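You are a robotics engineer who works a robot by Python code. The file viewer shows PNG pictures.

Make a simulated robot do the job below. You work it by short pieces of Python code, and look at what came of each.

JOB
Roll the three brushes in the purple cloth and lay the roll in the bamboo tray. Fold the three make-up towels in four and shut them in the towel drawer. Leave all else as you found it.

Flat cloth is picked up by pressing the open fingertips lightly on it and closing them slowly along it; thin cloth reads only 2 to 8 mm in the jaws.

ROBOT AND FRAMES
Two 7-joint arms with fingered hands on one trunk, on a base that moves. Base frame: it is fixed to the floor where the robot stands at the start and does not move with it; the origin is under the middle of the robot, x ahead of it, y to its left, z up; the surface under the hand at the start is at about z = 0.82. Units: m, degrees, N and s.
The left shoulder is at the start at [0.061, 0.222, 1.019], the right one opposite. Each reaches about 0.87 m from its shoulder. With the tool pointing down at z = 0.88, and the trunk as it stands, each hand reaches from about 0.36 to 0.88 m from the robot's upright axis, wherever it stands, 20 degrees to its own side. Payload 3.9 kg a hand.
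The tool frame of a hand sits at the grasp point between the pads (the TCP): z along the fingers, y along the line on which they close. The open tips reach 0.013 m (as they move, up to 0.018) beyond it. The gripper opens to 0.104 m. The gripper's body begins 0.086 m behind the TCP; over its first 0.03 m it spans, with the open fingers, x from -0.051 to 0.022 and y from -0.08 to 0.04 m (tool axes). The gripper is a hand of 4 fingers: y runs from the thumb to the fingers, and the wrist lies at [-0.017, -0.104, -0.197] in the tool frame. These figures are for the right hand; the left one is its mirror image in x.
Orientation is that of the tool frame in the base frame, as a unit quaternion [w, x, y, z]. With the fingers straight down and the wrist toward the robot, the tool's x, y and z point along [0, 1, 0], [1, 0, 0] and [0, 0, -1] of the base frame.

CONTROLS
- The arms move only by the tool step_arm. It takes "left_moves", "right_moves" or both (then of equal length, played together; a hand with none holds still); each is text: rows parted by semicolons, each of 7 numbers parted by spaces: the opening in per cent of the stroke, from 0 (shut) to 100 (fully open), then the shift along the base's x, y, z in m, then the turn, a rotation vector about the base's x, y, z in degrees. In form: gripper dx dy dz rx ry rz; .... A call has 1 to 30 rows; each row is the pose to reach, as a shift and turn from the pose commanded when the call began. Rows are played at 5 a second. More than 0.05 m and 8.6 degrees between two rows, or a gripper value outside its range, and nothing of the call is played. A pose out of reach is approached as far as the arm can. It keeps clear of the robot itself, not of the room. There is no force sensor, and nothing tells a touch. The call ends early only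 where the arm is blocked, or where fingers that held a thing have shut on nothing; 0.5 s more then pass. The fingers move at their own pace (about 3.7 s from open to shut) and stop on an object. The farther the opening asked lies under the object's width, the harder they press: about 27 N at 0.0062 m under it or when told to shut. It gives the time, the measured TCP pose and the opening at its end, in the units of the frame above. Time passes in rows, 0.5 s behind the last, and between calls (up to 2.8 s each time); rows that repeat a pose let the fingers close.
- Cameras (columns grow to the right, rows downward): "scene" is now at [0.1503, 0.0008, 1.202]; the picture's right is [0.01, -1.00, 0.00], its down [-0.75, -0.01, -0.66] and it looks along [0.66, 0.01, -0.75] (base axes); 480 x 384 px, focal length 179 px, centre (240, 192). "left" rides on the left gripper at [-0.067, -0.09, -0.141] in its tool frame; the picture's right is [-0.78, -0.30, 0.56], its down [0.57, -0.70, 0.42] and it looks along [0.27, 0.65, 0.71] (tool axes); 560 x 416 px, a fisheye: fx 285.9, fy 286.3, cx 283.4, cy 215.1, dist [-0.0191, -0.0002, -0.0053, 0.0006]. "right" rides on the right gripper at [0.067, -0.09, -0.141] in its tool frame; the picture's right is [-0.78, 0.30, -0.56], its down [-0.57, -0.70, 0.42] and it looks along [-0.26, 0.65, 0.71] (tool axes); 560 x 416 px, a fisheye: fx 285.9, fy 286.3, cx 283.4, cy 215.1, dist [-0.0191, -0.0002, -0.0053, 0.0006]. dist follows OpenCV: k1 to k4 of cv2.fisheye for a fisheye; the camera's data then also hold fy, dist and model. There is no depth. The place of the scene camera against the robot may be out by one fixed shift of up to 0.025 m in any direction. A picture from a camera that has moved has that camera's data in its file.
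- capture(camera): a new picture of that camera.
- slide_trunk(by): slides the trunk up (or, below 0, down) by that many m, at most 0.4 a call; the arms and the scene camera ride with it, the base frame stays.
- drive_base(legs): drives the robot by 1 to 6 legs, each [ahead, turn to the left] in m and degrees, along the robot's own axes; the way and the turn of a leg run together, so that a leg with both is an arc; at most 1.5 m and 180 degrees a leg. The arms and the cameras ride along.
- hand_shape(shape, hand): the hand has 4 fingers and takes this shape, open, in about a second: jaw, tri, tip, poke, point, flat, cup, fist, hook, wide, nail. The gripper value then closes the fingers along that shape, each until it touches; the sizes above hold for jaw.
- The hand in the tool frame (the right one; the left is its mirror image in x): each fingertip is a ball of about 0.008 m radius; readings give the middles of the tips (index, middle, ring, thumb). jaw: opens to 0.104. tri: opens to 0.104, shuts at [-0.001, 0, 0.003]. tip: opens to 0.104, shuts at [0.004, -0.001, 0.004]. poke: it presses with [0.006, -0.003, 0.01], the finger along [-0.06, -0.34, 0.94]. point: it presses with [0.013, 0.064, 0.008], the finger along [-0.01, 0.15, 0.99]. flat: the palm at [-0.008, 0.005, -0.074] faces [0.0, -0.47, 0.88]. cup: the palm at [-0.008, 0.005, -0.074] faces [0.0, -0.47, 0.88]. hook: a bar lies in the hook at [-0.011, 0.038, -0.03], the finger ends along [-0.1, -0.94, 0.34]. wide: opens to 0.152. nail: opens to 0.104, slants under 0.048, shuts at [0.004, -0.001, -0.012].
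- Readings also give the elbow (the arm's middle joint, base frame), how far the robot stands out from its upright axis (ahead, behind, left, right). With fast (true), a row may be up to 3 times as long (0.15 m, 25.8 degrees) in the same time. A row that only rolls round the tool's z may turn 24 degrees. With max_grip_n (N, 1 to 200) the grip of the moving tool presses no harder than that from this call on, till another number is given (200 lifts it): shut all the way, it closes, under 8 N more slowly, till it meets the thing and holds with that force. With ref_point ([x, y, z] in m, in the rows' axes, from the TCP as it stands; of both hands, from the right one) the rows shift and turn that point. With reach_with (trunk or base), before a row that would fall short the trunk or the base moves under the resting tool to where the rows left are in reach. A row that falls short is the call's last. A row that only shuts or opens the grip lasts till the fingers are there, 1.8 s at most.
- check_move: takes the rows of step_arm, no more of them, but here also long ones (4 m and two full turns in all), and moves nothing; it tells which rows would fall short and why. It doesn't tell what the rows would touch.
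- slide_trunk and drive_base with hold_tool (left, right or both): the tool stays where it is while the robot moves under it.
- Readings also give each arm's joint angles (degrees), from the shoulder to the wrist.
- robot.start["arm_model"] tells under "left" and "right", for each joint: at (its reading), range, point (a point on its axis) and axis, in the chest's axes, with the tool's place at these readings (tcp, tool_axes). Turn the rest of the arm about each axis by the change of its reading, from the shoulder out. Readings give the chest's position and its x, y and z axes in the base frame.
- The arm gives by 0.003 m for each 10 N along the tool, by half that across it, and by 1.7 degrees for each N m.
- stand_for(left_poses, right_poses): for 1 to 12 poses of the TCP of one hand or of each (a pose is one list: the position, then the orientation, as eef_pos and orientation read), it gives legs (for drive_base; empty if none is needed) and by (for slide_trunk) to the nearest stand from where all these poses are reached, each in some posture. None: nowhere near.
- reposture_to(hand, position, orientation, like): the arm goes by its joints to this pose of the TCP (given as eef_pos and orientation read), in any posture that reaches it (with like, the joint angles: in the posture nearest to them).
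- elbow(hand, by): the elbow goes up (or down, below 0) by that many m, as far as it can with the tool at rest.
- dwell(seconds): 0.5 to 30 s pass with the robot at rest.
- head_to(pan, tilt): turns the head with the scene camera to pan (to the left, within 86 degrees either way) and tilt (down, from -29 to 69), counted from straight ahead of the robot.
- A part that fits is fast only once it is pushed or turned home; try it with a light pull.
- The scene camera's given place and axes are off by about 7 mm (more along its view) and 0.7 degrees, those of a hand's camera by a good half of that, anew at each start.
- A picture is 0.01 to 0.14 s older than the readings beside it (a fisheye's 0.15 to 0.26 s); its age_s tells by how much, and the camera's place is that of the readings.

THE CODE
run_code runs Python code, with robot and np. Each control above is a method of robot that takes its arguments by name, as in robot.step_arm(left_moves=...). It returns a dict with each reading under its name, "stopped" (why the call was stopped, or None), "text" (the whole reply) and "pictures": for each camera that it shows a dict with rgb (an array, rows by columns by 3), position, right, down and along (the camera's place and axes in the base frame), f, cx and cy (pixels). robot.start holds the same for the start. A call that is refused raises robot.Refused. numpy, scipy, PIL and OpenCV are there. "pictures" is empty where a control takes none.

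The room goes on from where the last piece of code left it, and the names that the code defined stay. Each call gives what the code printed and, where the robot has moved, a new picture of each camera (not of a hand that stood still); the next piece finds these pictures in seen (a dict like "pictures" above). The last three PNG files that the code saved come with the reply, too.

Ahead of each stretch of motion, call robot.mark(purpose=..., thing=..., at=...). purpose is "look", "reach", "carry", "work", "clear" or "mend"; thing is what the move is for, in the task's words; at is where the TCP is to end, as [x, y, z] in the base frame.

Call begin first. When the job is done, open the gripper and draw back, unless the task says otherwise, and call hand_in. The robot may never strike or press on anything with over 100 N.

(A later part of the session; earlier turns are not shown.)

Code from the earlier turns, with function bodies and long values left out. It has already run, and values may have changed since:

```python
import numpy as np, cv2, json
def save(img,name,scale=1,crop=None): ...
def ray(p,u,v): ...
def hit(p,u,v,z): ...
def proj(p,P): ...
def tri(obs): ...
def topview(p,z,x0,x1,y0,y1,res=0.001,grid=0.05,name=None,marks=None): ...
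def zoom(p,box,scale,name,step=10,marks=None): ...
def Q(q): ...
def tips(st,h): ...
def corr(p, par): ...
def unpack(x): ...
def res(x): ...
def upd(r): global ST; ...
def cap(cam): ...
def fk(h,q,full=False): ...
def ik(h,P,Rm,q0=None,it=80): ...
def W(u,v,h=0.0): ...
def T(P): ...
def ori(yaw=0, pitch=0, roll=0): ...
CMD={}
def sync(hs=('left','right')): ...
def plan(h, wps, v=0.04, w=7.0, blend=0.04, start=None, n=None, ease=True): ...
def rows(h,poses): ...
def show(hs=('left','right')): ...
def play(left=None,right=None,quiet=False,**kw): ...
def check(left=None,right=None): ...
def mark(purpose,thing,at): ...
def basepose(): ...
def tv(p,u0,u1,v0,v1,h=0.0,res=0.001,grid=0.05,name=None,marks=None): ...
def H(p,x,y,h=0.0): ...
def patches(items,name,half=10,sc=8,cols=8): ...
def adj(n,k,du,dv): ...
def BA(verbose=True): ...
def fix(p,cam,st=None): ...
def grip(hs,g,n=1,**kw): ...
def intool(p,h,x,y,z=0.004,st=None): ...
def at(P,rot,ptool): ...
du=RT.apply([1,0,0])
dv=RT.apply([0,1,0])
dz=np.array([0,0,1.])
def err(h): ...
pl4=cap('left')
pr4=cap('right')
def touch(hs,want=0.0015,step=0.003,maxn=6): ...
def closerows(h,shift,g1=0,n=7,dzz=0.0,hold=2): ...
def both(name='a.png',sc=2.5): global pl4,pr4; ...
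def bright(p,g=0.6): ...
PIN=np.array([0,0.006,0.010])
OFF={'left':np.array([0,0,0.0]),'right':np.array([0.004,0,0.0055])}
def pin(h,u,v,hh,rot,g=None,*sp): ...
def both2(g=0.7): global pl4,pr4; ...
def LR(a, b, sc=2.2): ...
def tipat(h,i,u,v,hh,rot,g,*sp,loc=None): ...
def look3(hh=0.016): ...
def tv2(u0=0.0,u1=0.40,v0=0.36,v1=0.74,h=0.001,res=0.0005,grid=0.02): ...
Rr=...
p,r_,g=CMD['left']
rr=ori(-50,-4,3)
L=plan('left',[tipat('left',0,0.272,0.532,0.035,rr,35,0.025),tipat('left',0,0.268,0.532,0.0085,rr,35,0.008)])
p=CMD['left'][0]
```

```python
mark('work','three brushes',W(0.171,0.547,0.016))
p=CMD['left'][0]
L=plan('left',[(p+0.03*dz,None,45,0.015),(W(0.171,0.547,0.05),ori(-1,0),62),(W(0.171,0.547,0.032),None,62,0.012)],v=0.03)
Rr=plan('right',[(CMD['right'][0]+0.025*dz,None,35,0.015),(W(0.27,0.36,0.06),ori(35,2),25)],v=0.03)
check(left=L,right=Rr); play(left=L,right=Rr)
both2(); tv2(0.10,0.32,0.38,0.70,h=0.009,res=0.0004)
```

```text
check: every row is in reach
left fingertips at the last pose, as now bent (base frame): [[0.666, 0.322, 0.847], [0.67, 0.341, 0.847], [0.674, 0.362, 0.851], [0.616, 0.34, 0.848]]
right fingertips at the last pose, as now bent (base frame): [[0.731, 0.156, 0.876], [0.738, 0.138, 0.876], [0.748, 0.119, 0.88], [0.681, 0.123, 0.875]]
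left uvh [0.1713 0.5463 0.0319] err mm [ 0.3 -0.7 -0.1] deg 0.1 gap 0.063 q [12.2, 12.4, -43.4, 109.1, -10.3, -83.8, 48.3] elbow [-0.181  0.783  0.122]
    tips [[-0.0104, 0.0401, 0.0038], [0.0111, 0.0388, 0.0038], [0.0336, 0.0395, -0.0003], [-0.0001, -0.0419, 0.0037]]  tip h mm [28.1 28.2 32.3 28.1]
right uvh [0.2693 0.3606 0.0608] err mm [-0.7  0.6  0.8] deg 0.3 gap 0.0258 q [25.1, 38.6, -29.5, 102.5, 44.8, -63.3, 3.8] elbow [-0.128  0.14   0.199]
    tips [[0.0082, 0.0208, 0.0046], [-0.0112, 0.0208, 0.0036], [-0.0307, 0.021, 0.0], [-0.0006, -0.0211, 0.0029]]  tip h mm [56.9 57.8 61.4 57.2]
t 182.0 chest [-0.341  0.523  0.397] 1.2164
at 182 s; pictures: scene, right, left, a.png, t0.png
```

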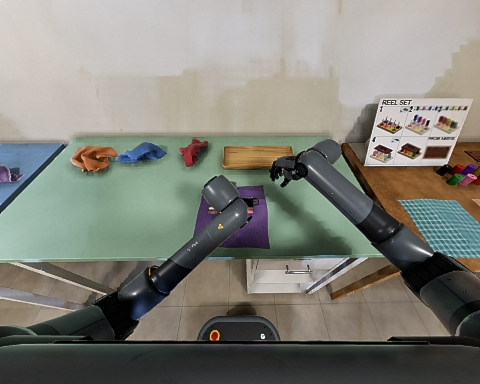

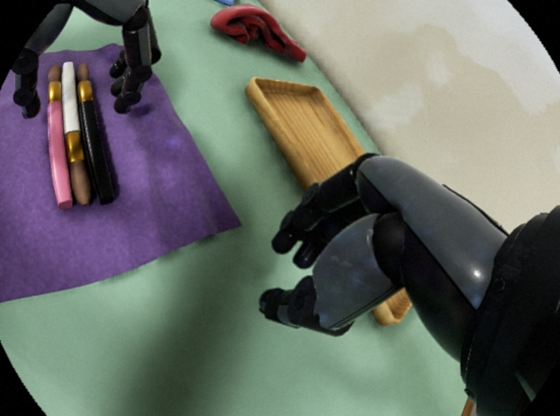

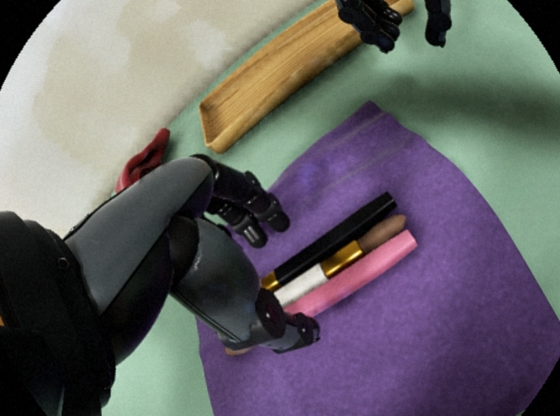

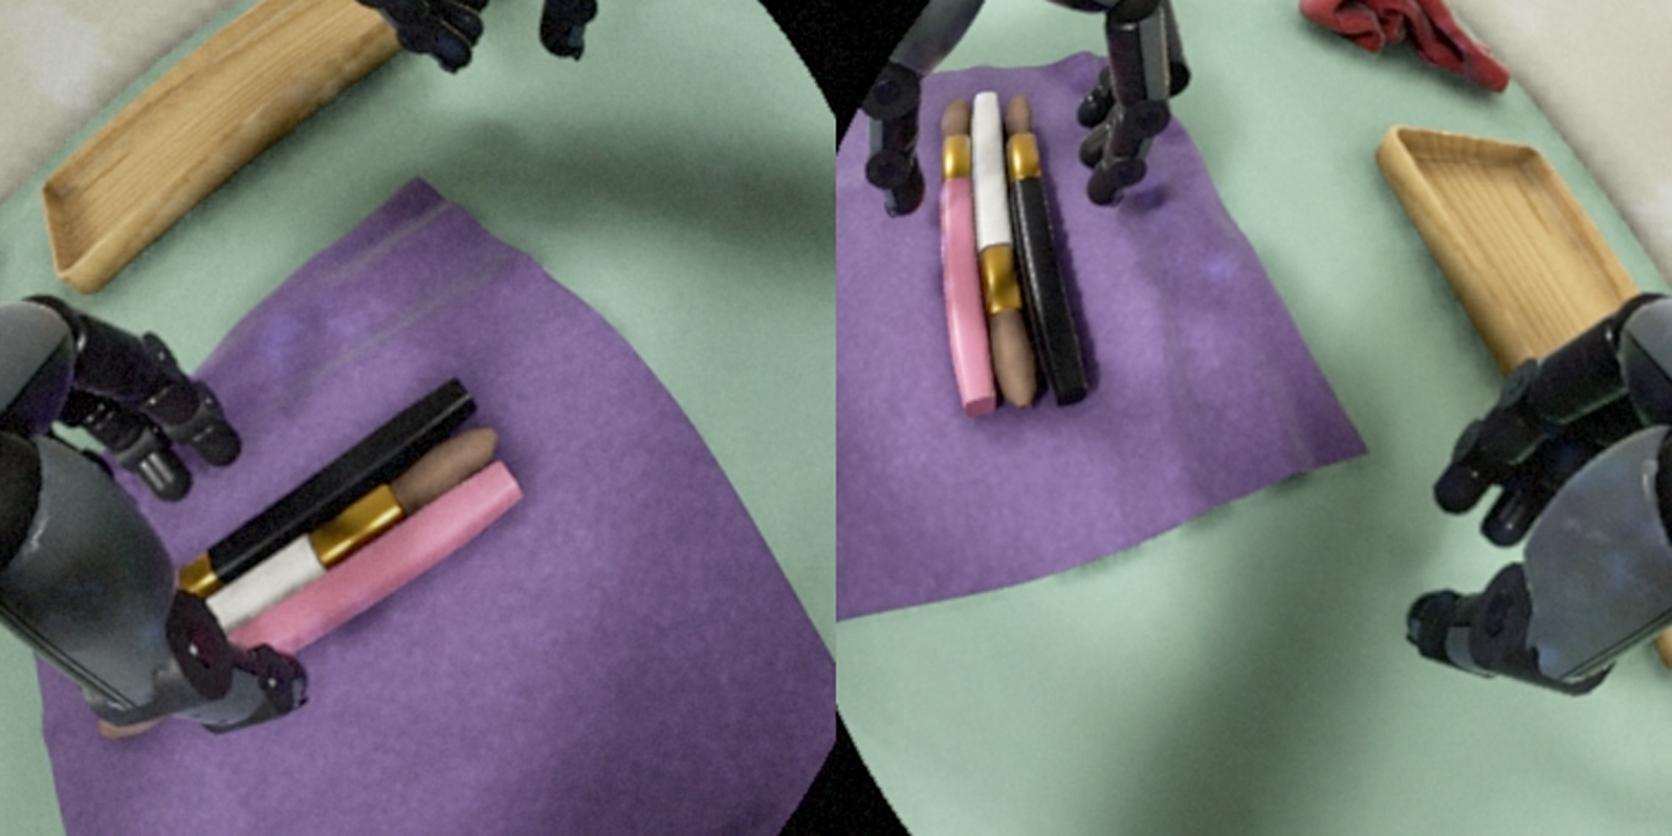

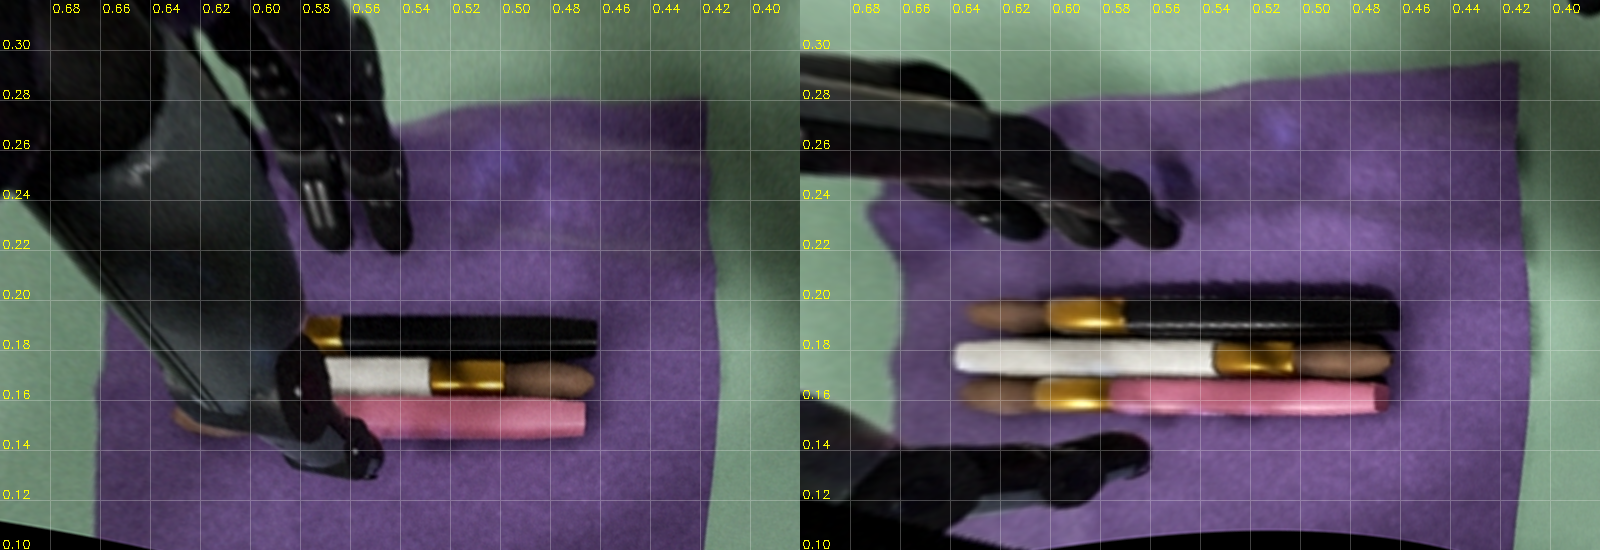

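```python
play(left=plan('left',[(W(0.171,0.547,0.0158),None,58)],v=0.008),quiet=True)
play(left=closerows('left',0,g1=22,n=9),max_grip_n=10)
both2()
```

```text
left uvh [0.1716 0.5464 0.0161] err mm [ 0.6 -0.6  0.3] deg 0.3 gap 0.0386 q [11.3, 12.6, -43.9, 107.2, -11.0, -81.2, 49.1] elbow [-0.186  0.784  0.12 ]
    tips [[-0.009, 0.0288, 0.0032], [0.0112, 0.0288, 0.0037], [0.0322, 0.0285, 0.0009], [-0.0002, -0.0263, 0.0032]]  tip h mm [13.  12.5 15.4 12.8]
t 203.1 chest [-0.341  0.523  0.397] 1.2164
at 205 s; pictures: scene, left, a.png
```

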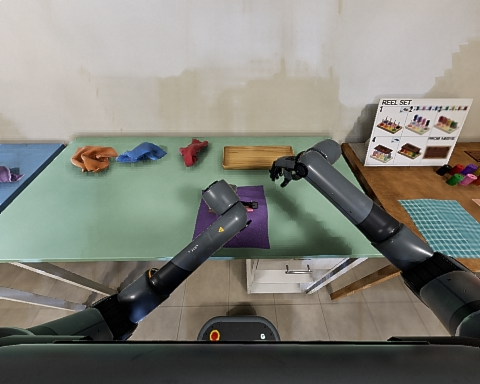

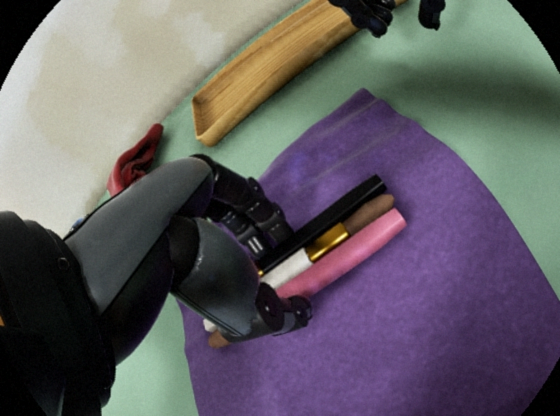

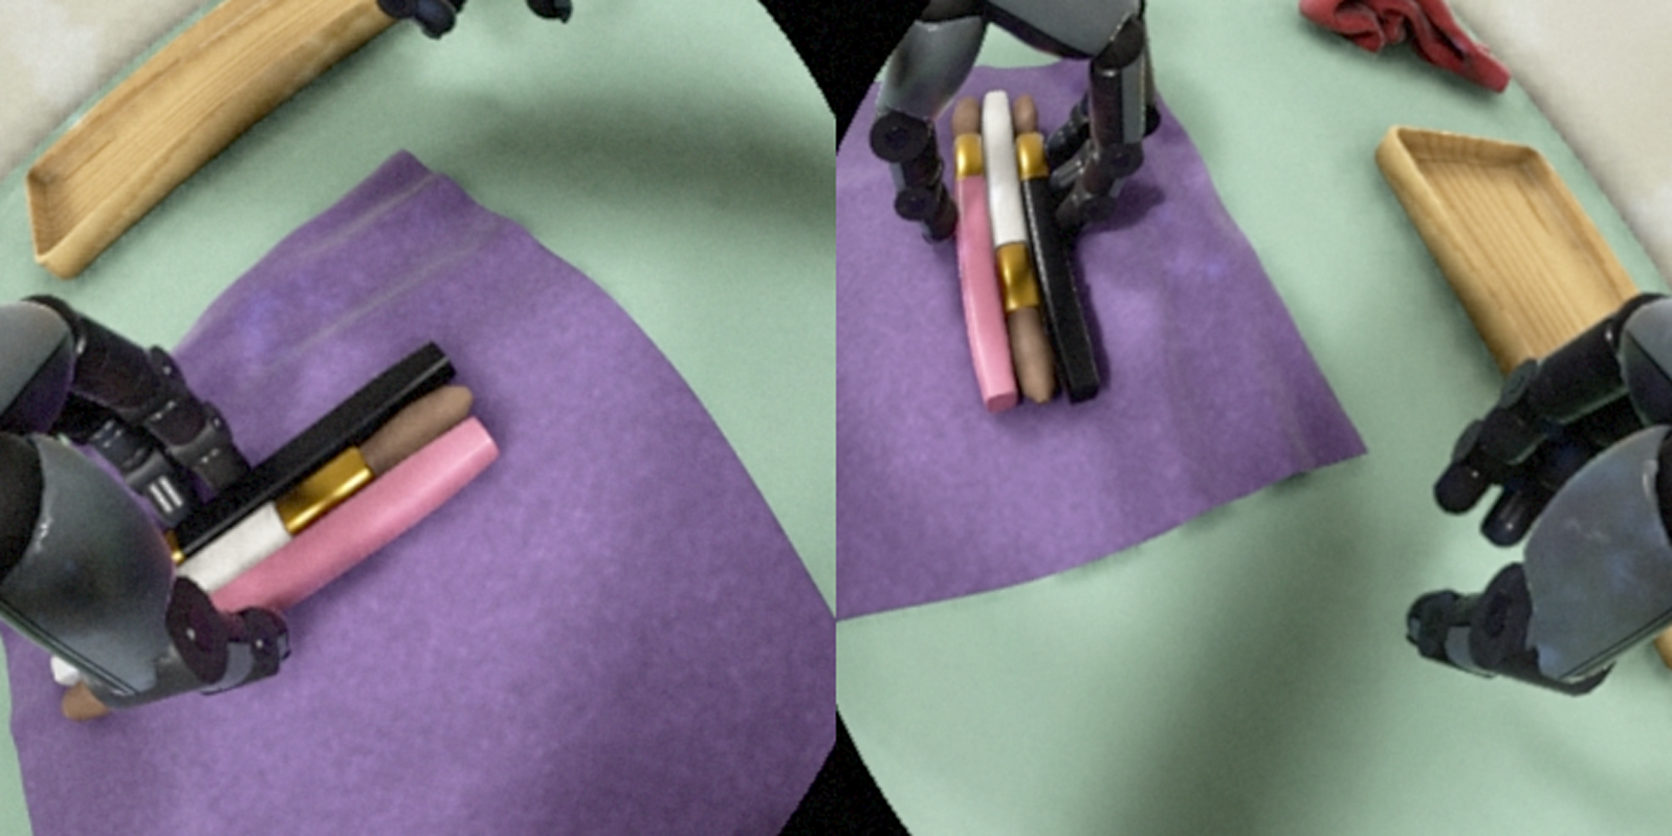

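```python
mark('carry','three brushes',W(0.125,0.549,0.016))
g=22
L=plan('left',[(W(0.171,0.547,0.024),None,g,0.005),(W(0.125,0.550,0.024),ori(-3,0),g,0.012),(W(0.125,0.550,0.0158),None,g,0.005)])
play(left=L)
both2(); tv2(-0.02,0.32,0.38,0.72,h=0.004,res=0.0005)
```

```text
left uvh [0.1253 0.5494 0.0162] err mm [ 0.3 -0.6  0.4] deg 0.2 gap 0.0391 q [4.6, 15.2, -46.9, 115.3, -13.8, -82.0, 48.5] elbow [-0.221  0.798  0.115]
    tips [[-0.009, 0.0288, 0.0032], [0.0114, 0.0286, 0.0049], [0.0322, 0.0285, 0.0009], [-0.0002, -0.0263, 0.0032]]  tip h mm [13.1 11.4 15.4 12.9]
t 207.8 chest [-0.341  0.523  0.397] 1.2164
at 209 s; pictures: scene, left, a.png, t0.png
```

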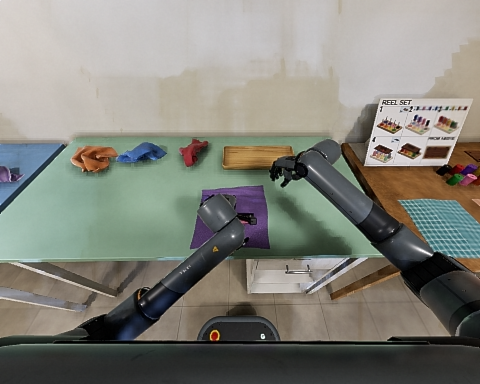

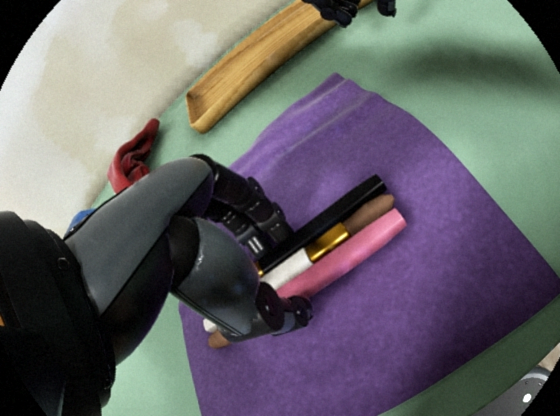

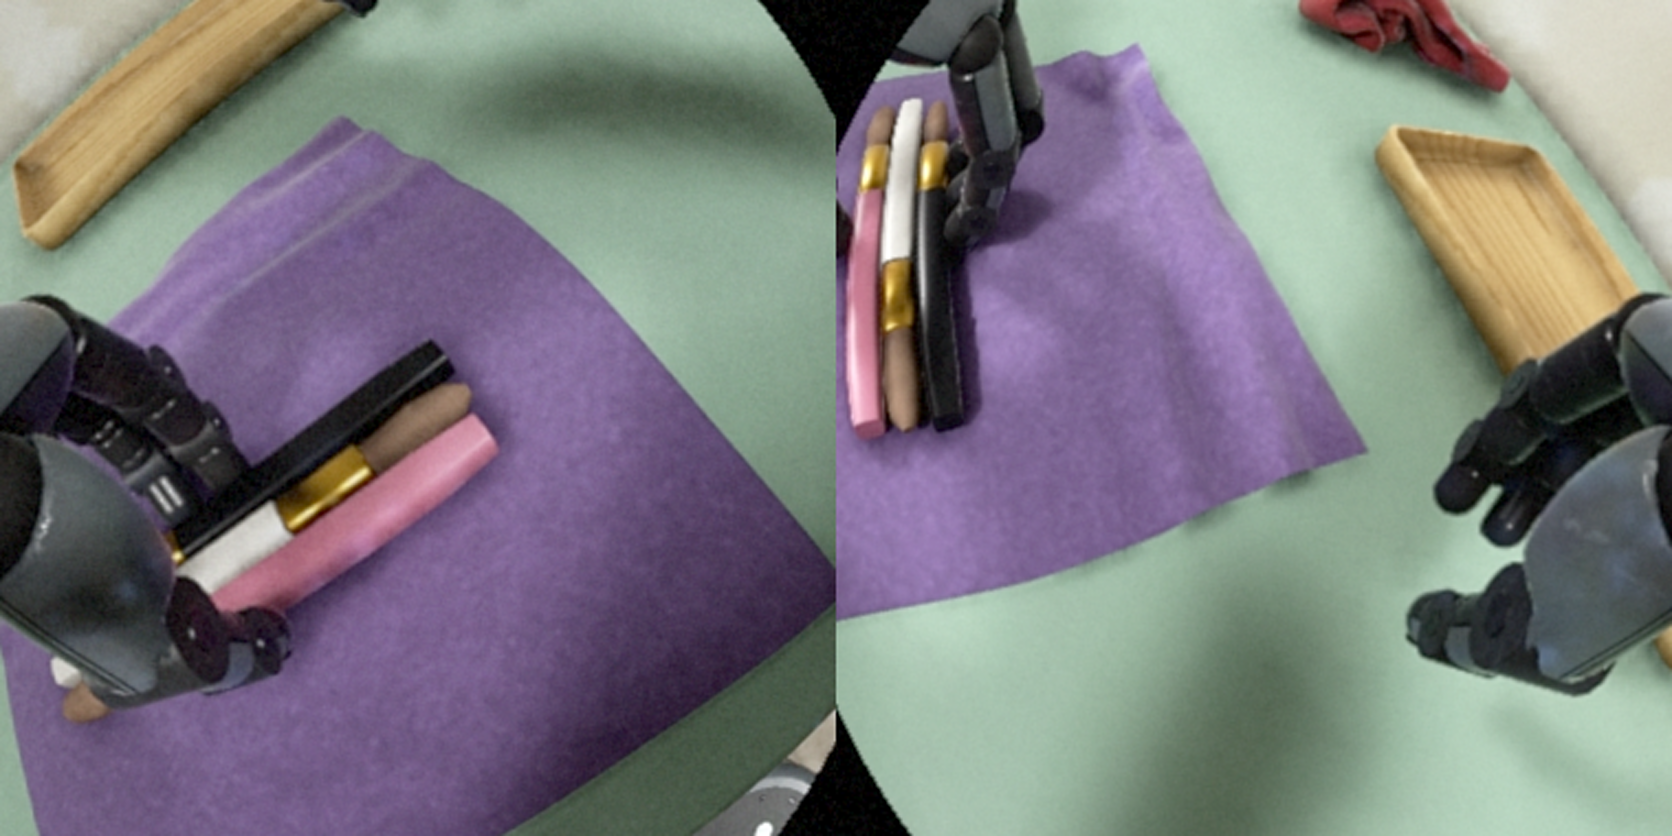

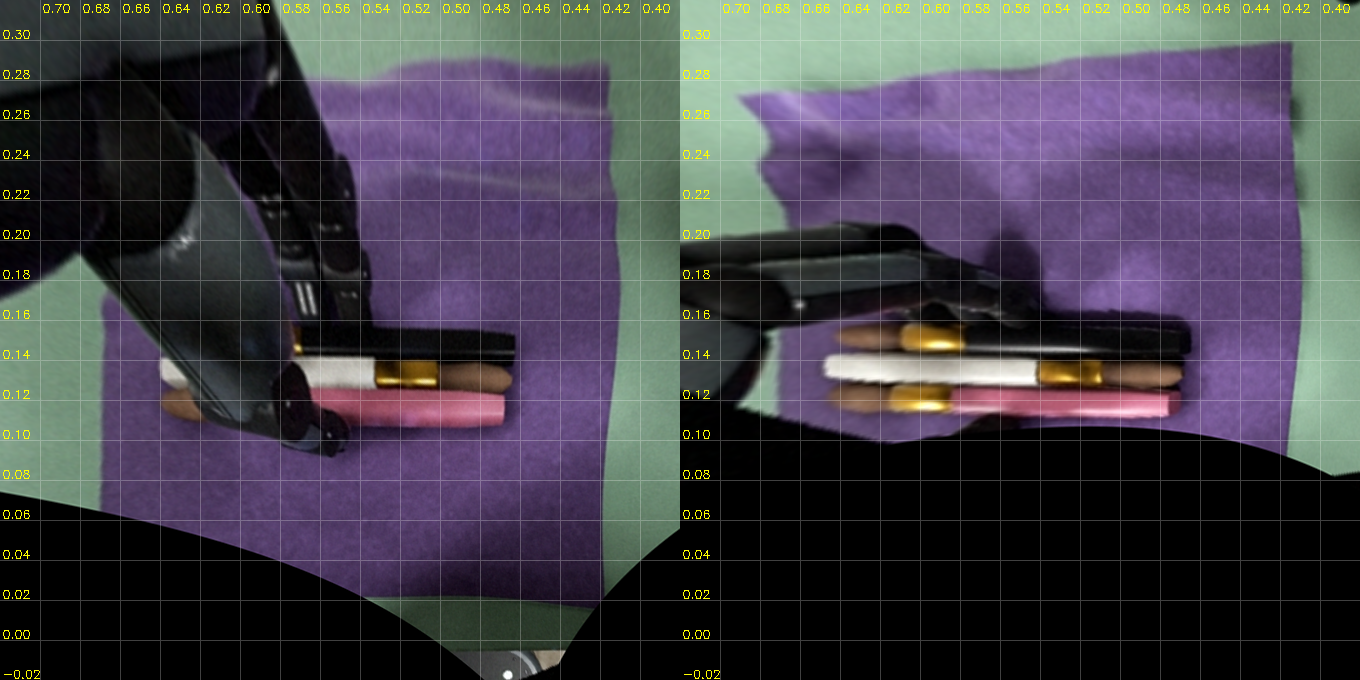

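```python
print(OFF, PIN)
show()
ps=cap('scene'); both2(); save(ps['rgb'],'s.png',2)
```

```text
{'left': array([0., 0., 0.]), 'right': array([0.004 , 0.    , 0.0055])} [0.    0.006 0.01 ]
left uvh [0.1253 0.5494 0.0162] err mm [ 0.3 -0.6  0.4] deg 0.2 gap 0.0391 q [4.6, 15.2, -46.9, 115.3, -13.8, -82.0, 48.5] elbow [-0.221  0.798  0.115]
    tips [[-0.009, 0.0288, 0.0032], [0.0114, 0.0286, 0.0049], [0.0322, 0.0285, 0.0009], [-0.0002, -0.0263, 0.0032]]  tip h mm [13.1 11.4 15.4 12.9]
right uvh [0.2694 0.3605 0.0606] err mm [-0.6  0.5  0.6] deg 0.3 gap 0.0258 q [25.1, 38.6, -29.5, 102.4, 44.8, -63.2, 3.7] elbow [-0.128  0.14   0.199]
    tips [[0.0082, 0.0208, 0.0046], [-0.0112, 0.0208, 0.0036], [-0.0307, 0.021, 0.0], [-0.0006, -0.0211, 0.0029]]  tip h mm [56.8 57.7 61.2 57. ]
t 207.8 chest [-0.341  0.523  0.397] 1.2164
at 212 s; pictures: a.png, s.png
```

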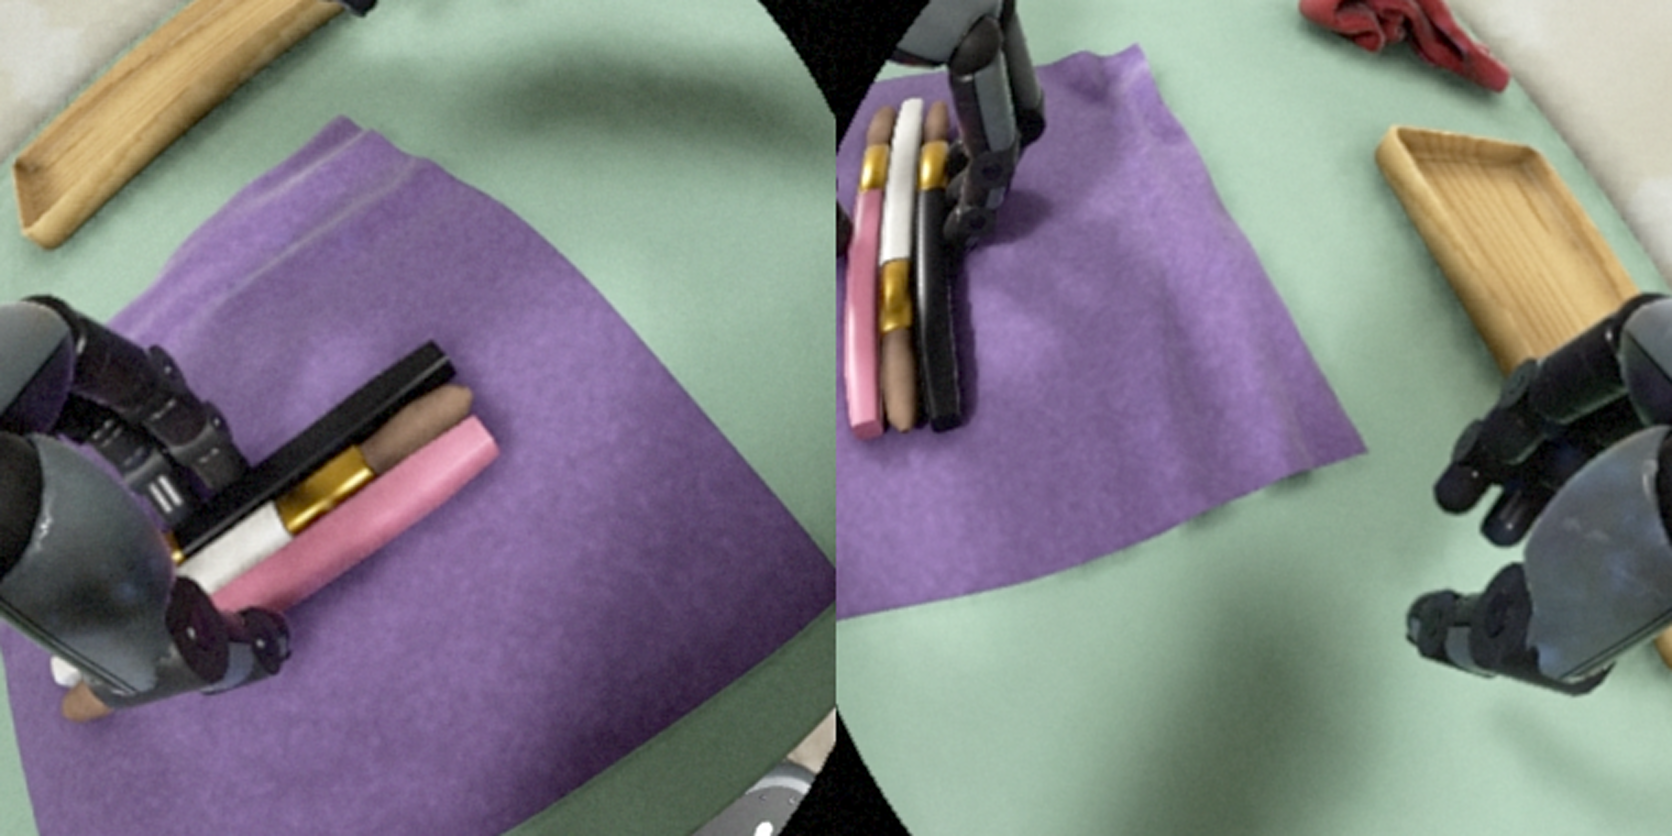

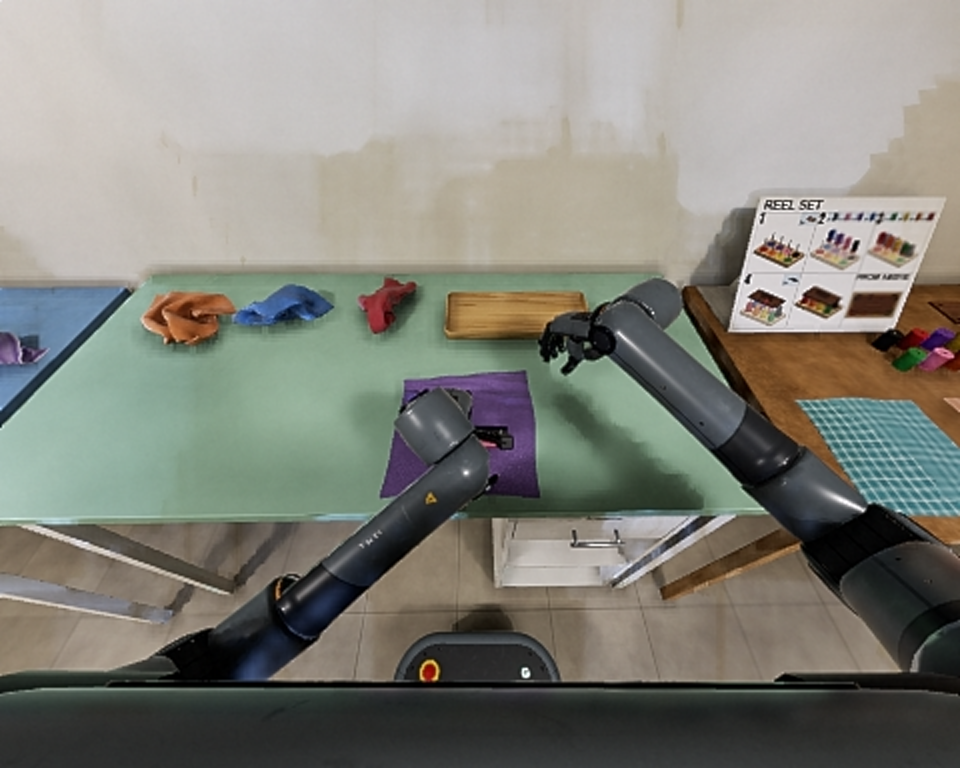

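```python
pL=CMD['left'][0]
Lp=plan('left',[(pL,None,46),(pL+0.035*dz,None,46,0.02),(W(0.07,0.63,0.065),ori(-55,1),40),(W(0.035,0.648,0.05),ori(-90,1),39)])
Rp=plan('right',[(W(0.15,0.38,0.07),ori(65,1),35),(W(0.033,0.45,0.055),ori(90,1),39)],n=len(Lp))
print(len(Lp)); r=check(left=Lp,right=Rp)
# test of the later fold
r=check(left=Lp[::2]+[(W(0.035,0.63,0.012),ori(-90,1),0),(W(0.1,0.645,0.09),ori(-90,1),0),(W(0.17,0.645,0.03),ori(-90,1),0)],right=Rp[::2]+[(W(0.035,0.47,0.017),ori(90,1),0),(W(0.1,0.455,0.09),ori(90,1),0),(W(0.17,0.455,0.035),ori(90,1),0)])
```

```text
18
check: every row is in reach
left fingertips at the last pose, as now bent (base frame): [[0.511, 0.43, 0.866], [0.531, 0.427, 0.866], [0.552, 0.424, 0.869], [0.53, 0.483, 0.866]]
right fingertips at the last pose, as now bent (base frame): [[0.484, 0.286, 0.871], [0.504, 0.283, 0.871], [0.524, 0.279, 0.875], [0.486, 0.243, 0.871]]
check: every row is in reach
left fingertips at the last pose, as now bent (base frame): [[0.644, 0.405, 0.846], [0.664, 0.401, 0.846], [0.684, 0.398, 0.849], [0.662, 0.458, 0.847]]
right fingertips at the last pose, as now bent (base frame): [[0.62, 0.268, 0.851], [0.64, 0.265, 0.851], [0.66, 0.261, 0.855], [0.622, 0.225, 0.851]]
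at 215 s; pictures: scene
```

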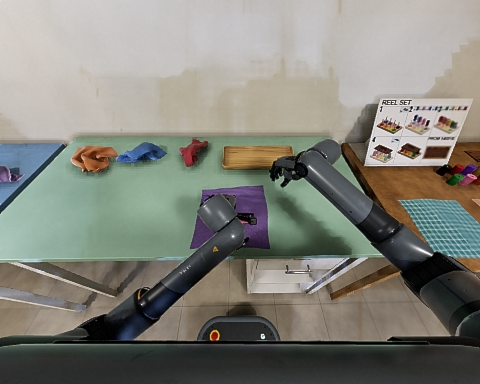

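```python
mark('reach','near corners of the purple cloth',W(0.035,0.648,0.05))
pL=CMD['left'][0]
Lp=[(pL,CMD['left'][1],38),(pL,CMD['left'][1],47)]+plan('left',[(pL+0.035*dz,None,47,0.015),(W(0.07,0.63,0.065),ori(-55,1),40),(W(0.035,0.648,0.05),ori(-90,1),39)],start=(pL,CMD['left'][1],47))
Rp=plan('right',[(W(0.15,0.38,0.07),ori(65,1),35),(W(0.033,0.45,0.055),ori(90,1),39)],n=len(Lp))
play(left=Lp,right=Rp)
both2(); tv2(-0.04,0.34,0.36,0.74)
```

```text
left uvh [0.0348 0.6471 0.0504] err mm [-0.2 -0.9  0.4] deg 0.2 gap 0.0407 q [2.4, 54.5, -24.4, 134.8, 74.7, -71.5, -40.7] elbow [-0.226  0.972  0.221]
    tips [[-0.009, 0.0284, 0.0042], [0.0105, 0.0271, 0.0045], [0.0314, 0.0284, 0.0002], [0.0003, -0.029, 0.0026]]  tip h mm [46.8 46.5 50.8 47.2]
right uvh [0.0321 0.4502 0.055 ] err mm [-0.9  0.2  0. ] deg 0.3 gap 0.0397 q [12.1, 49.7, -36.2, 134.2, 67.7, -70.9, -31.8] elbow [-0.197  0.093  0.208]
    tips [[0.0091, 0.0275, 0.0037], [-0.0116, 0.0276, 0.0038], [-0.0316, 0.028, 0.0001], [0.0002, -0.0282, 0.0025]]  tip h mm [51.8 51.7 55.4 52. ]
t 220.2 chest [-0.341  0.523  0.398] 1.2168
at 220 s; pictures: scene, right, left, a.png, t0.png
```

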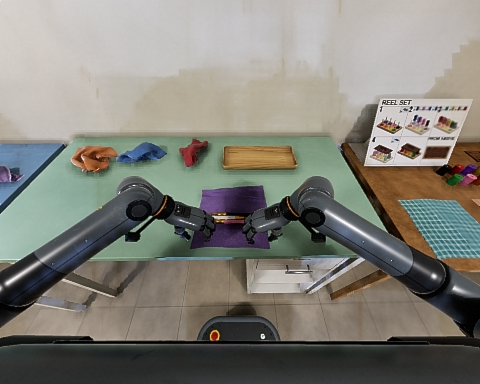

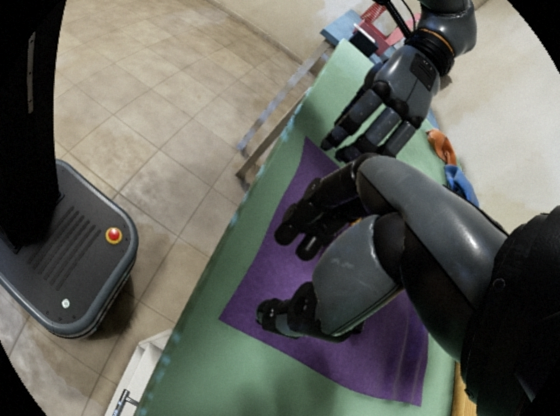

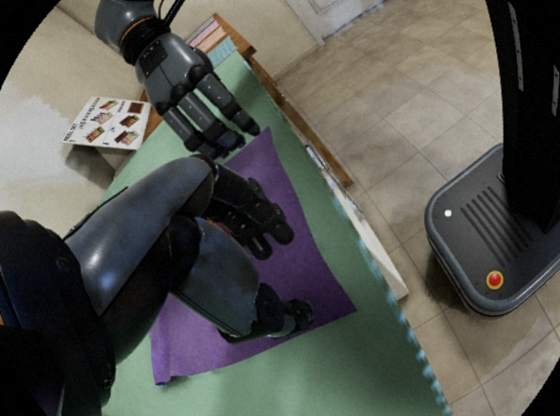

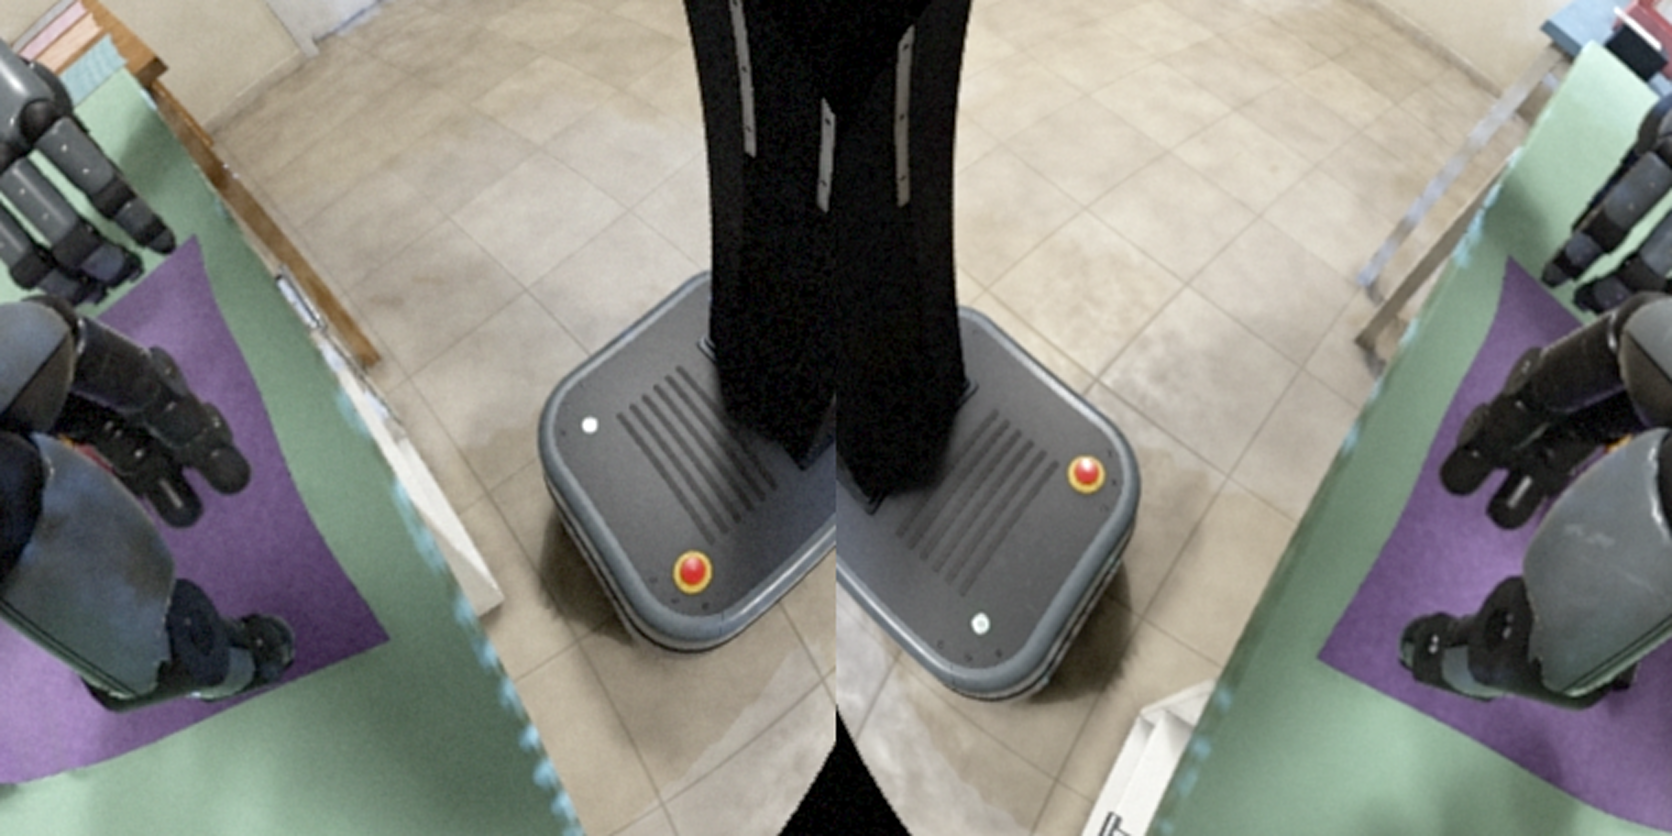

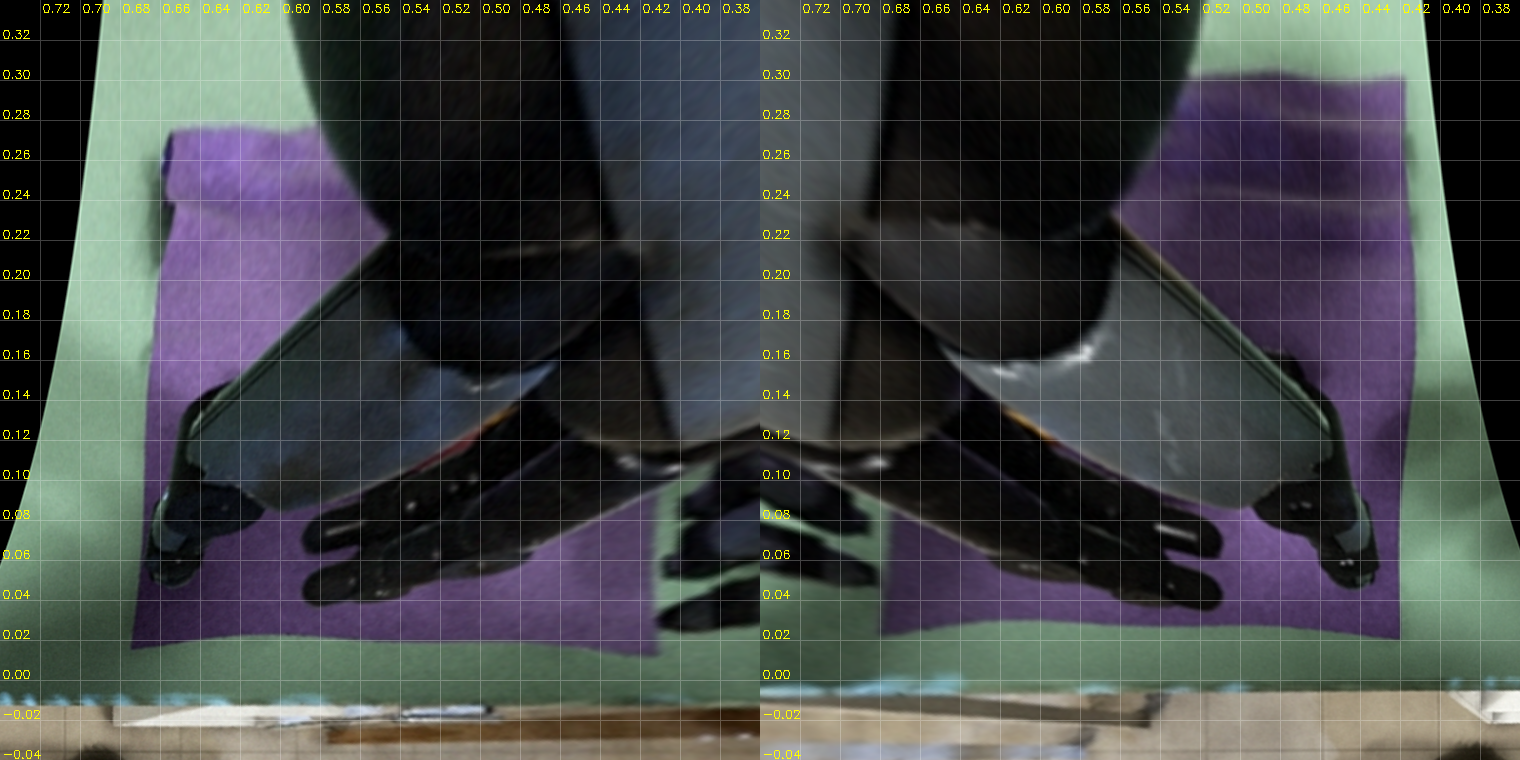

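```python
Lp=plan('left',[(W(0.033,0.638,0.025),None,39,0.015),(W(0.033,0.638,0.0125),None,39,0.008)])
Rp=plan('right',[(W(0.036,0.455,0.03),None,39,0.015),(W(0.036,0.455,0.018),None,39,0.008)],n=len(Lp))
play(left=Lp,right=Rp)
touch(['left','right'],want=0.002,step=0.0025,maxn=4); show()
def both3(g=0.7,sc=2.6):
    global pl4,pr4
    pl4=cap('left'); pr4=cap('right')
    save(np.hstack([bright(pl4,g)['rgb'][130:400,140:440],bright(pr4,g)['rgb'][130:400,120:420]]),'a.png',sc)
both3()
```

```text
left uvh [0.0333 0.6374 0.0139] err mm [ 0.3 -0.6  1.4] deg 0.2 gap 0.0405 q [2.2, 51.9, -29.9, 131.1, 69.8, -68.4, -42.5] elbow [-0.228  0.963  0.209]
    tips [[-0.009, 0.0284, 0.0042], [0.0105, 0.0271, 0.0045], [0.0314, 0.0284, 0.0002], [0.0003, -0.029, 0.0026]]  tip h mm [10.3 10.  14.3 10.7]
right uvh [0.0357 0.4556 0.0181] err mm [-0.3  0.6  0.1] deg 0.3 gap 0.0397 q [11.5, 47.5, -40.1, 129.4, 64.4, -67.7, -34.8] elbow [-0.2    0.101  0.198]
    tips [[0.0091, 0.0275, 0.0037], [-0.0116, 0.0276, 0.0038], [-0.0316, 0.028, 0.0001], [0.0002, -0.0282, 0.0025]]  tip h mm [14.9 14.8 18.5 15.1]
t 221.5 chest [-0.341  0.523  0.398] 1.2168
{'left': (np.float64(13.9), np.float64(1.4)), 'right': (np.float64(16.7), np.float64(1.2))}
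{'left': (np.float64(13.8), np.float64(1.3)), 'right': (np.float64(16.5), np.float64(1.8))}
{'left': (np.float64(13.7), np.float64(1.9)), 'right': (np.float64(16.6), np.float64(1.9))}
left uvh [0.0331 0.637  0.0137] err mm [ 0.1 -1.   1.9] deg 0.2 gap 0.0412 q [2.3, 51.9, -30.0, 131.1, 69.6, -68.4, -42.4] elbow [-0.228  0.963  0.209]
    tips [[-0.009, 0.0284, 0.0042], [0.0105, 0.0271, 0.0045], [0.0314, 0.0284, 0.0002], [0.0003, -0.029, 0.0026]]  tip h mm [10.   9.7 14.1 10.6]
right uvh [0.0355 0.4553 0.0166] err mm [-0.5  0.3  1.9] deg 0.3 gap 0.0399 q [11.5, 47.5, -40.3, 129.3, 64.2, -67.6, -34.9] elbow [-0.2    0.101  0.198]
    tips [[0.0091, 0.0275, 0.0037], [-0.0116, 0.0276, 0.0038], [-0.0316, 0.028, 0.0001], [0.0007, -0.0277, 0.0032]]  tip h mm [13.3 13.3 17.  13. ]
t 223.1 chest [-0.341  0.524  0.398] 1.2169
at 223 s; pictures: scene, right, left, a.png
```

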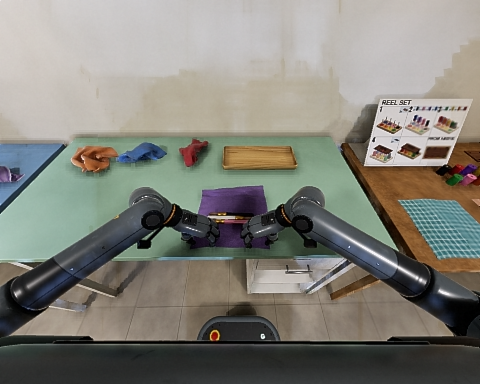

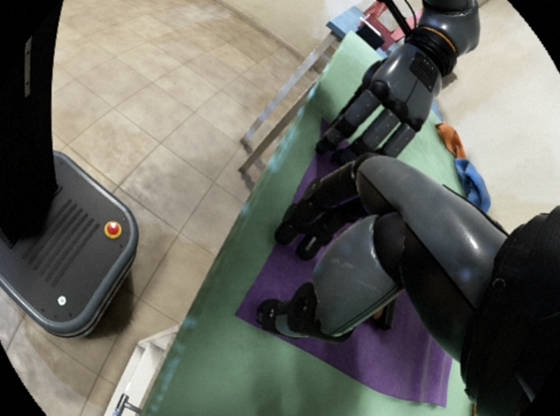

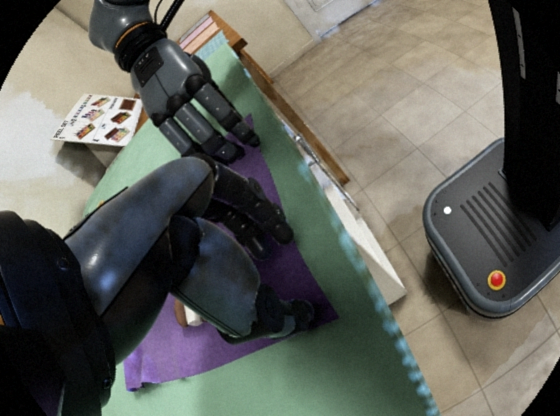

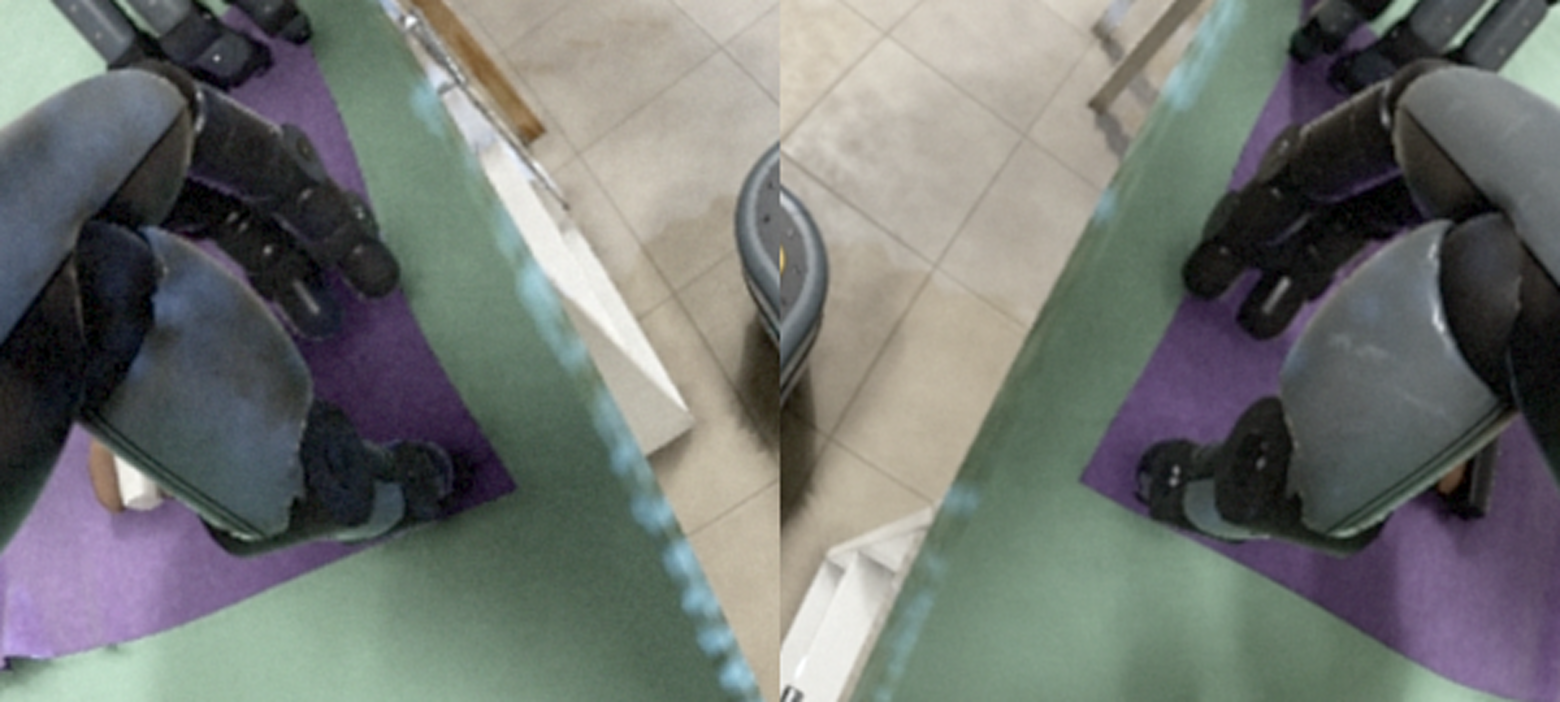

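```python
play(left=closerows('left',0.018,n=9,hold=2),right=closerows('right',0.018,n=9,hold=2),max_grip_n=20)
both3()
```

```text
STOPPED stopped in row 11 (left hand): the held thing left the tool; the commanded pose is now the measured one
left uvh [0.0331 0.6199 0.0136] err mm [ 0.1 -0.1  1.8] deg 0.1 gap 0.0 q [4.1, 49.9, -32.7, 131.1, 66.9, -68.7, -39.9] elbow [-0.219  0.955  0.202]
    tips [[-0.0066, 0.0029, 0.0037], [0.011, 0.0046, 0.004], [0.0294, 0.0003, 0.0001], [0.0024, -0.0031, 0.0035]]  tip h mm [ 9.9  9.7 13.5 10.1]
right uvh [0.0353 0.4737 0.016 ] err mm [-0.7  0.7  1.3] deg 0.3 gap 0.0036 q [13.0, 45.0, -42.6, 128.6, 61.8, -67.8, -32.6] elbow [-0.191  0.111  0.191]
    tips [[0.0073, 0.0099, 0.0038], [-0.0108, 0.0087, 0.003], [-0.0296, 0.0041, -0.0001], [-0.0001, -0.0008, -0.0002]]  tip h mm [12.4 13.2 16.2 16.2]
t 226.5 chest [-0.341  0.524  0.398] 1.2167
at 226 s; pictures: scene, right, left, a.png
```

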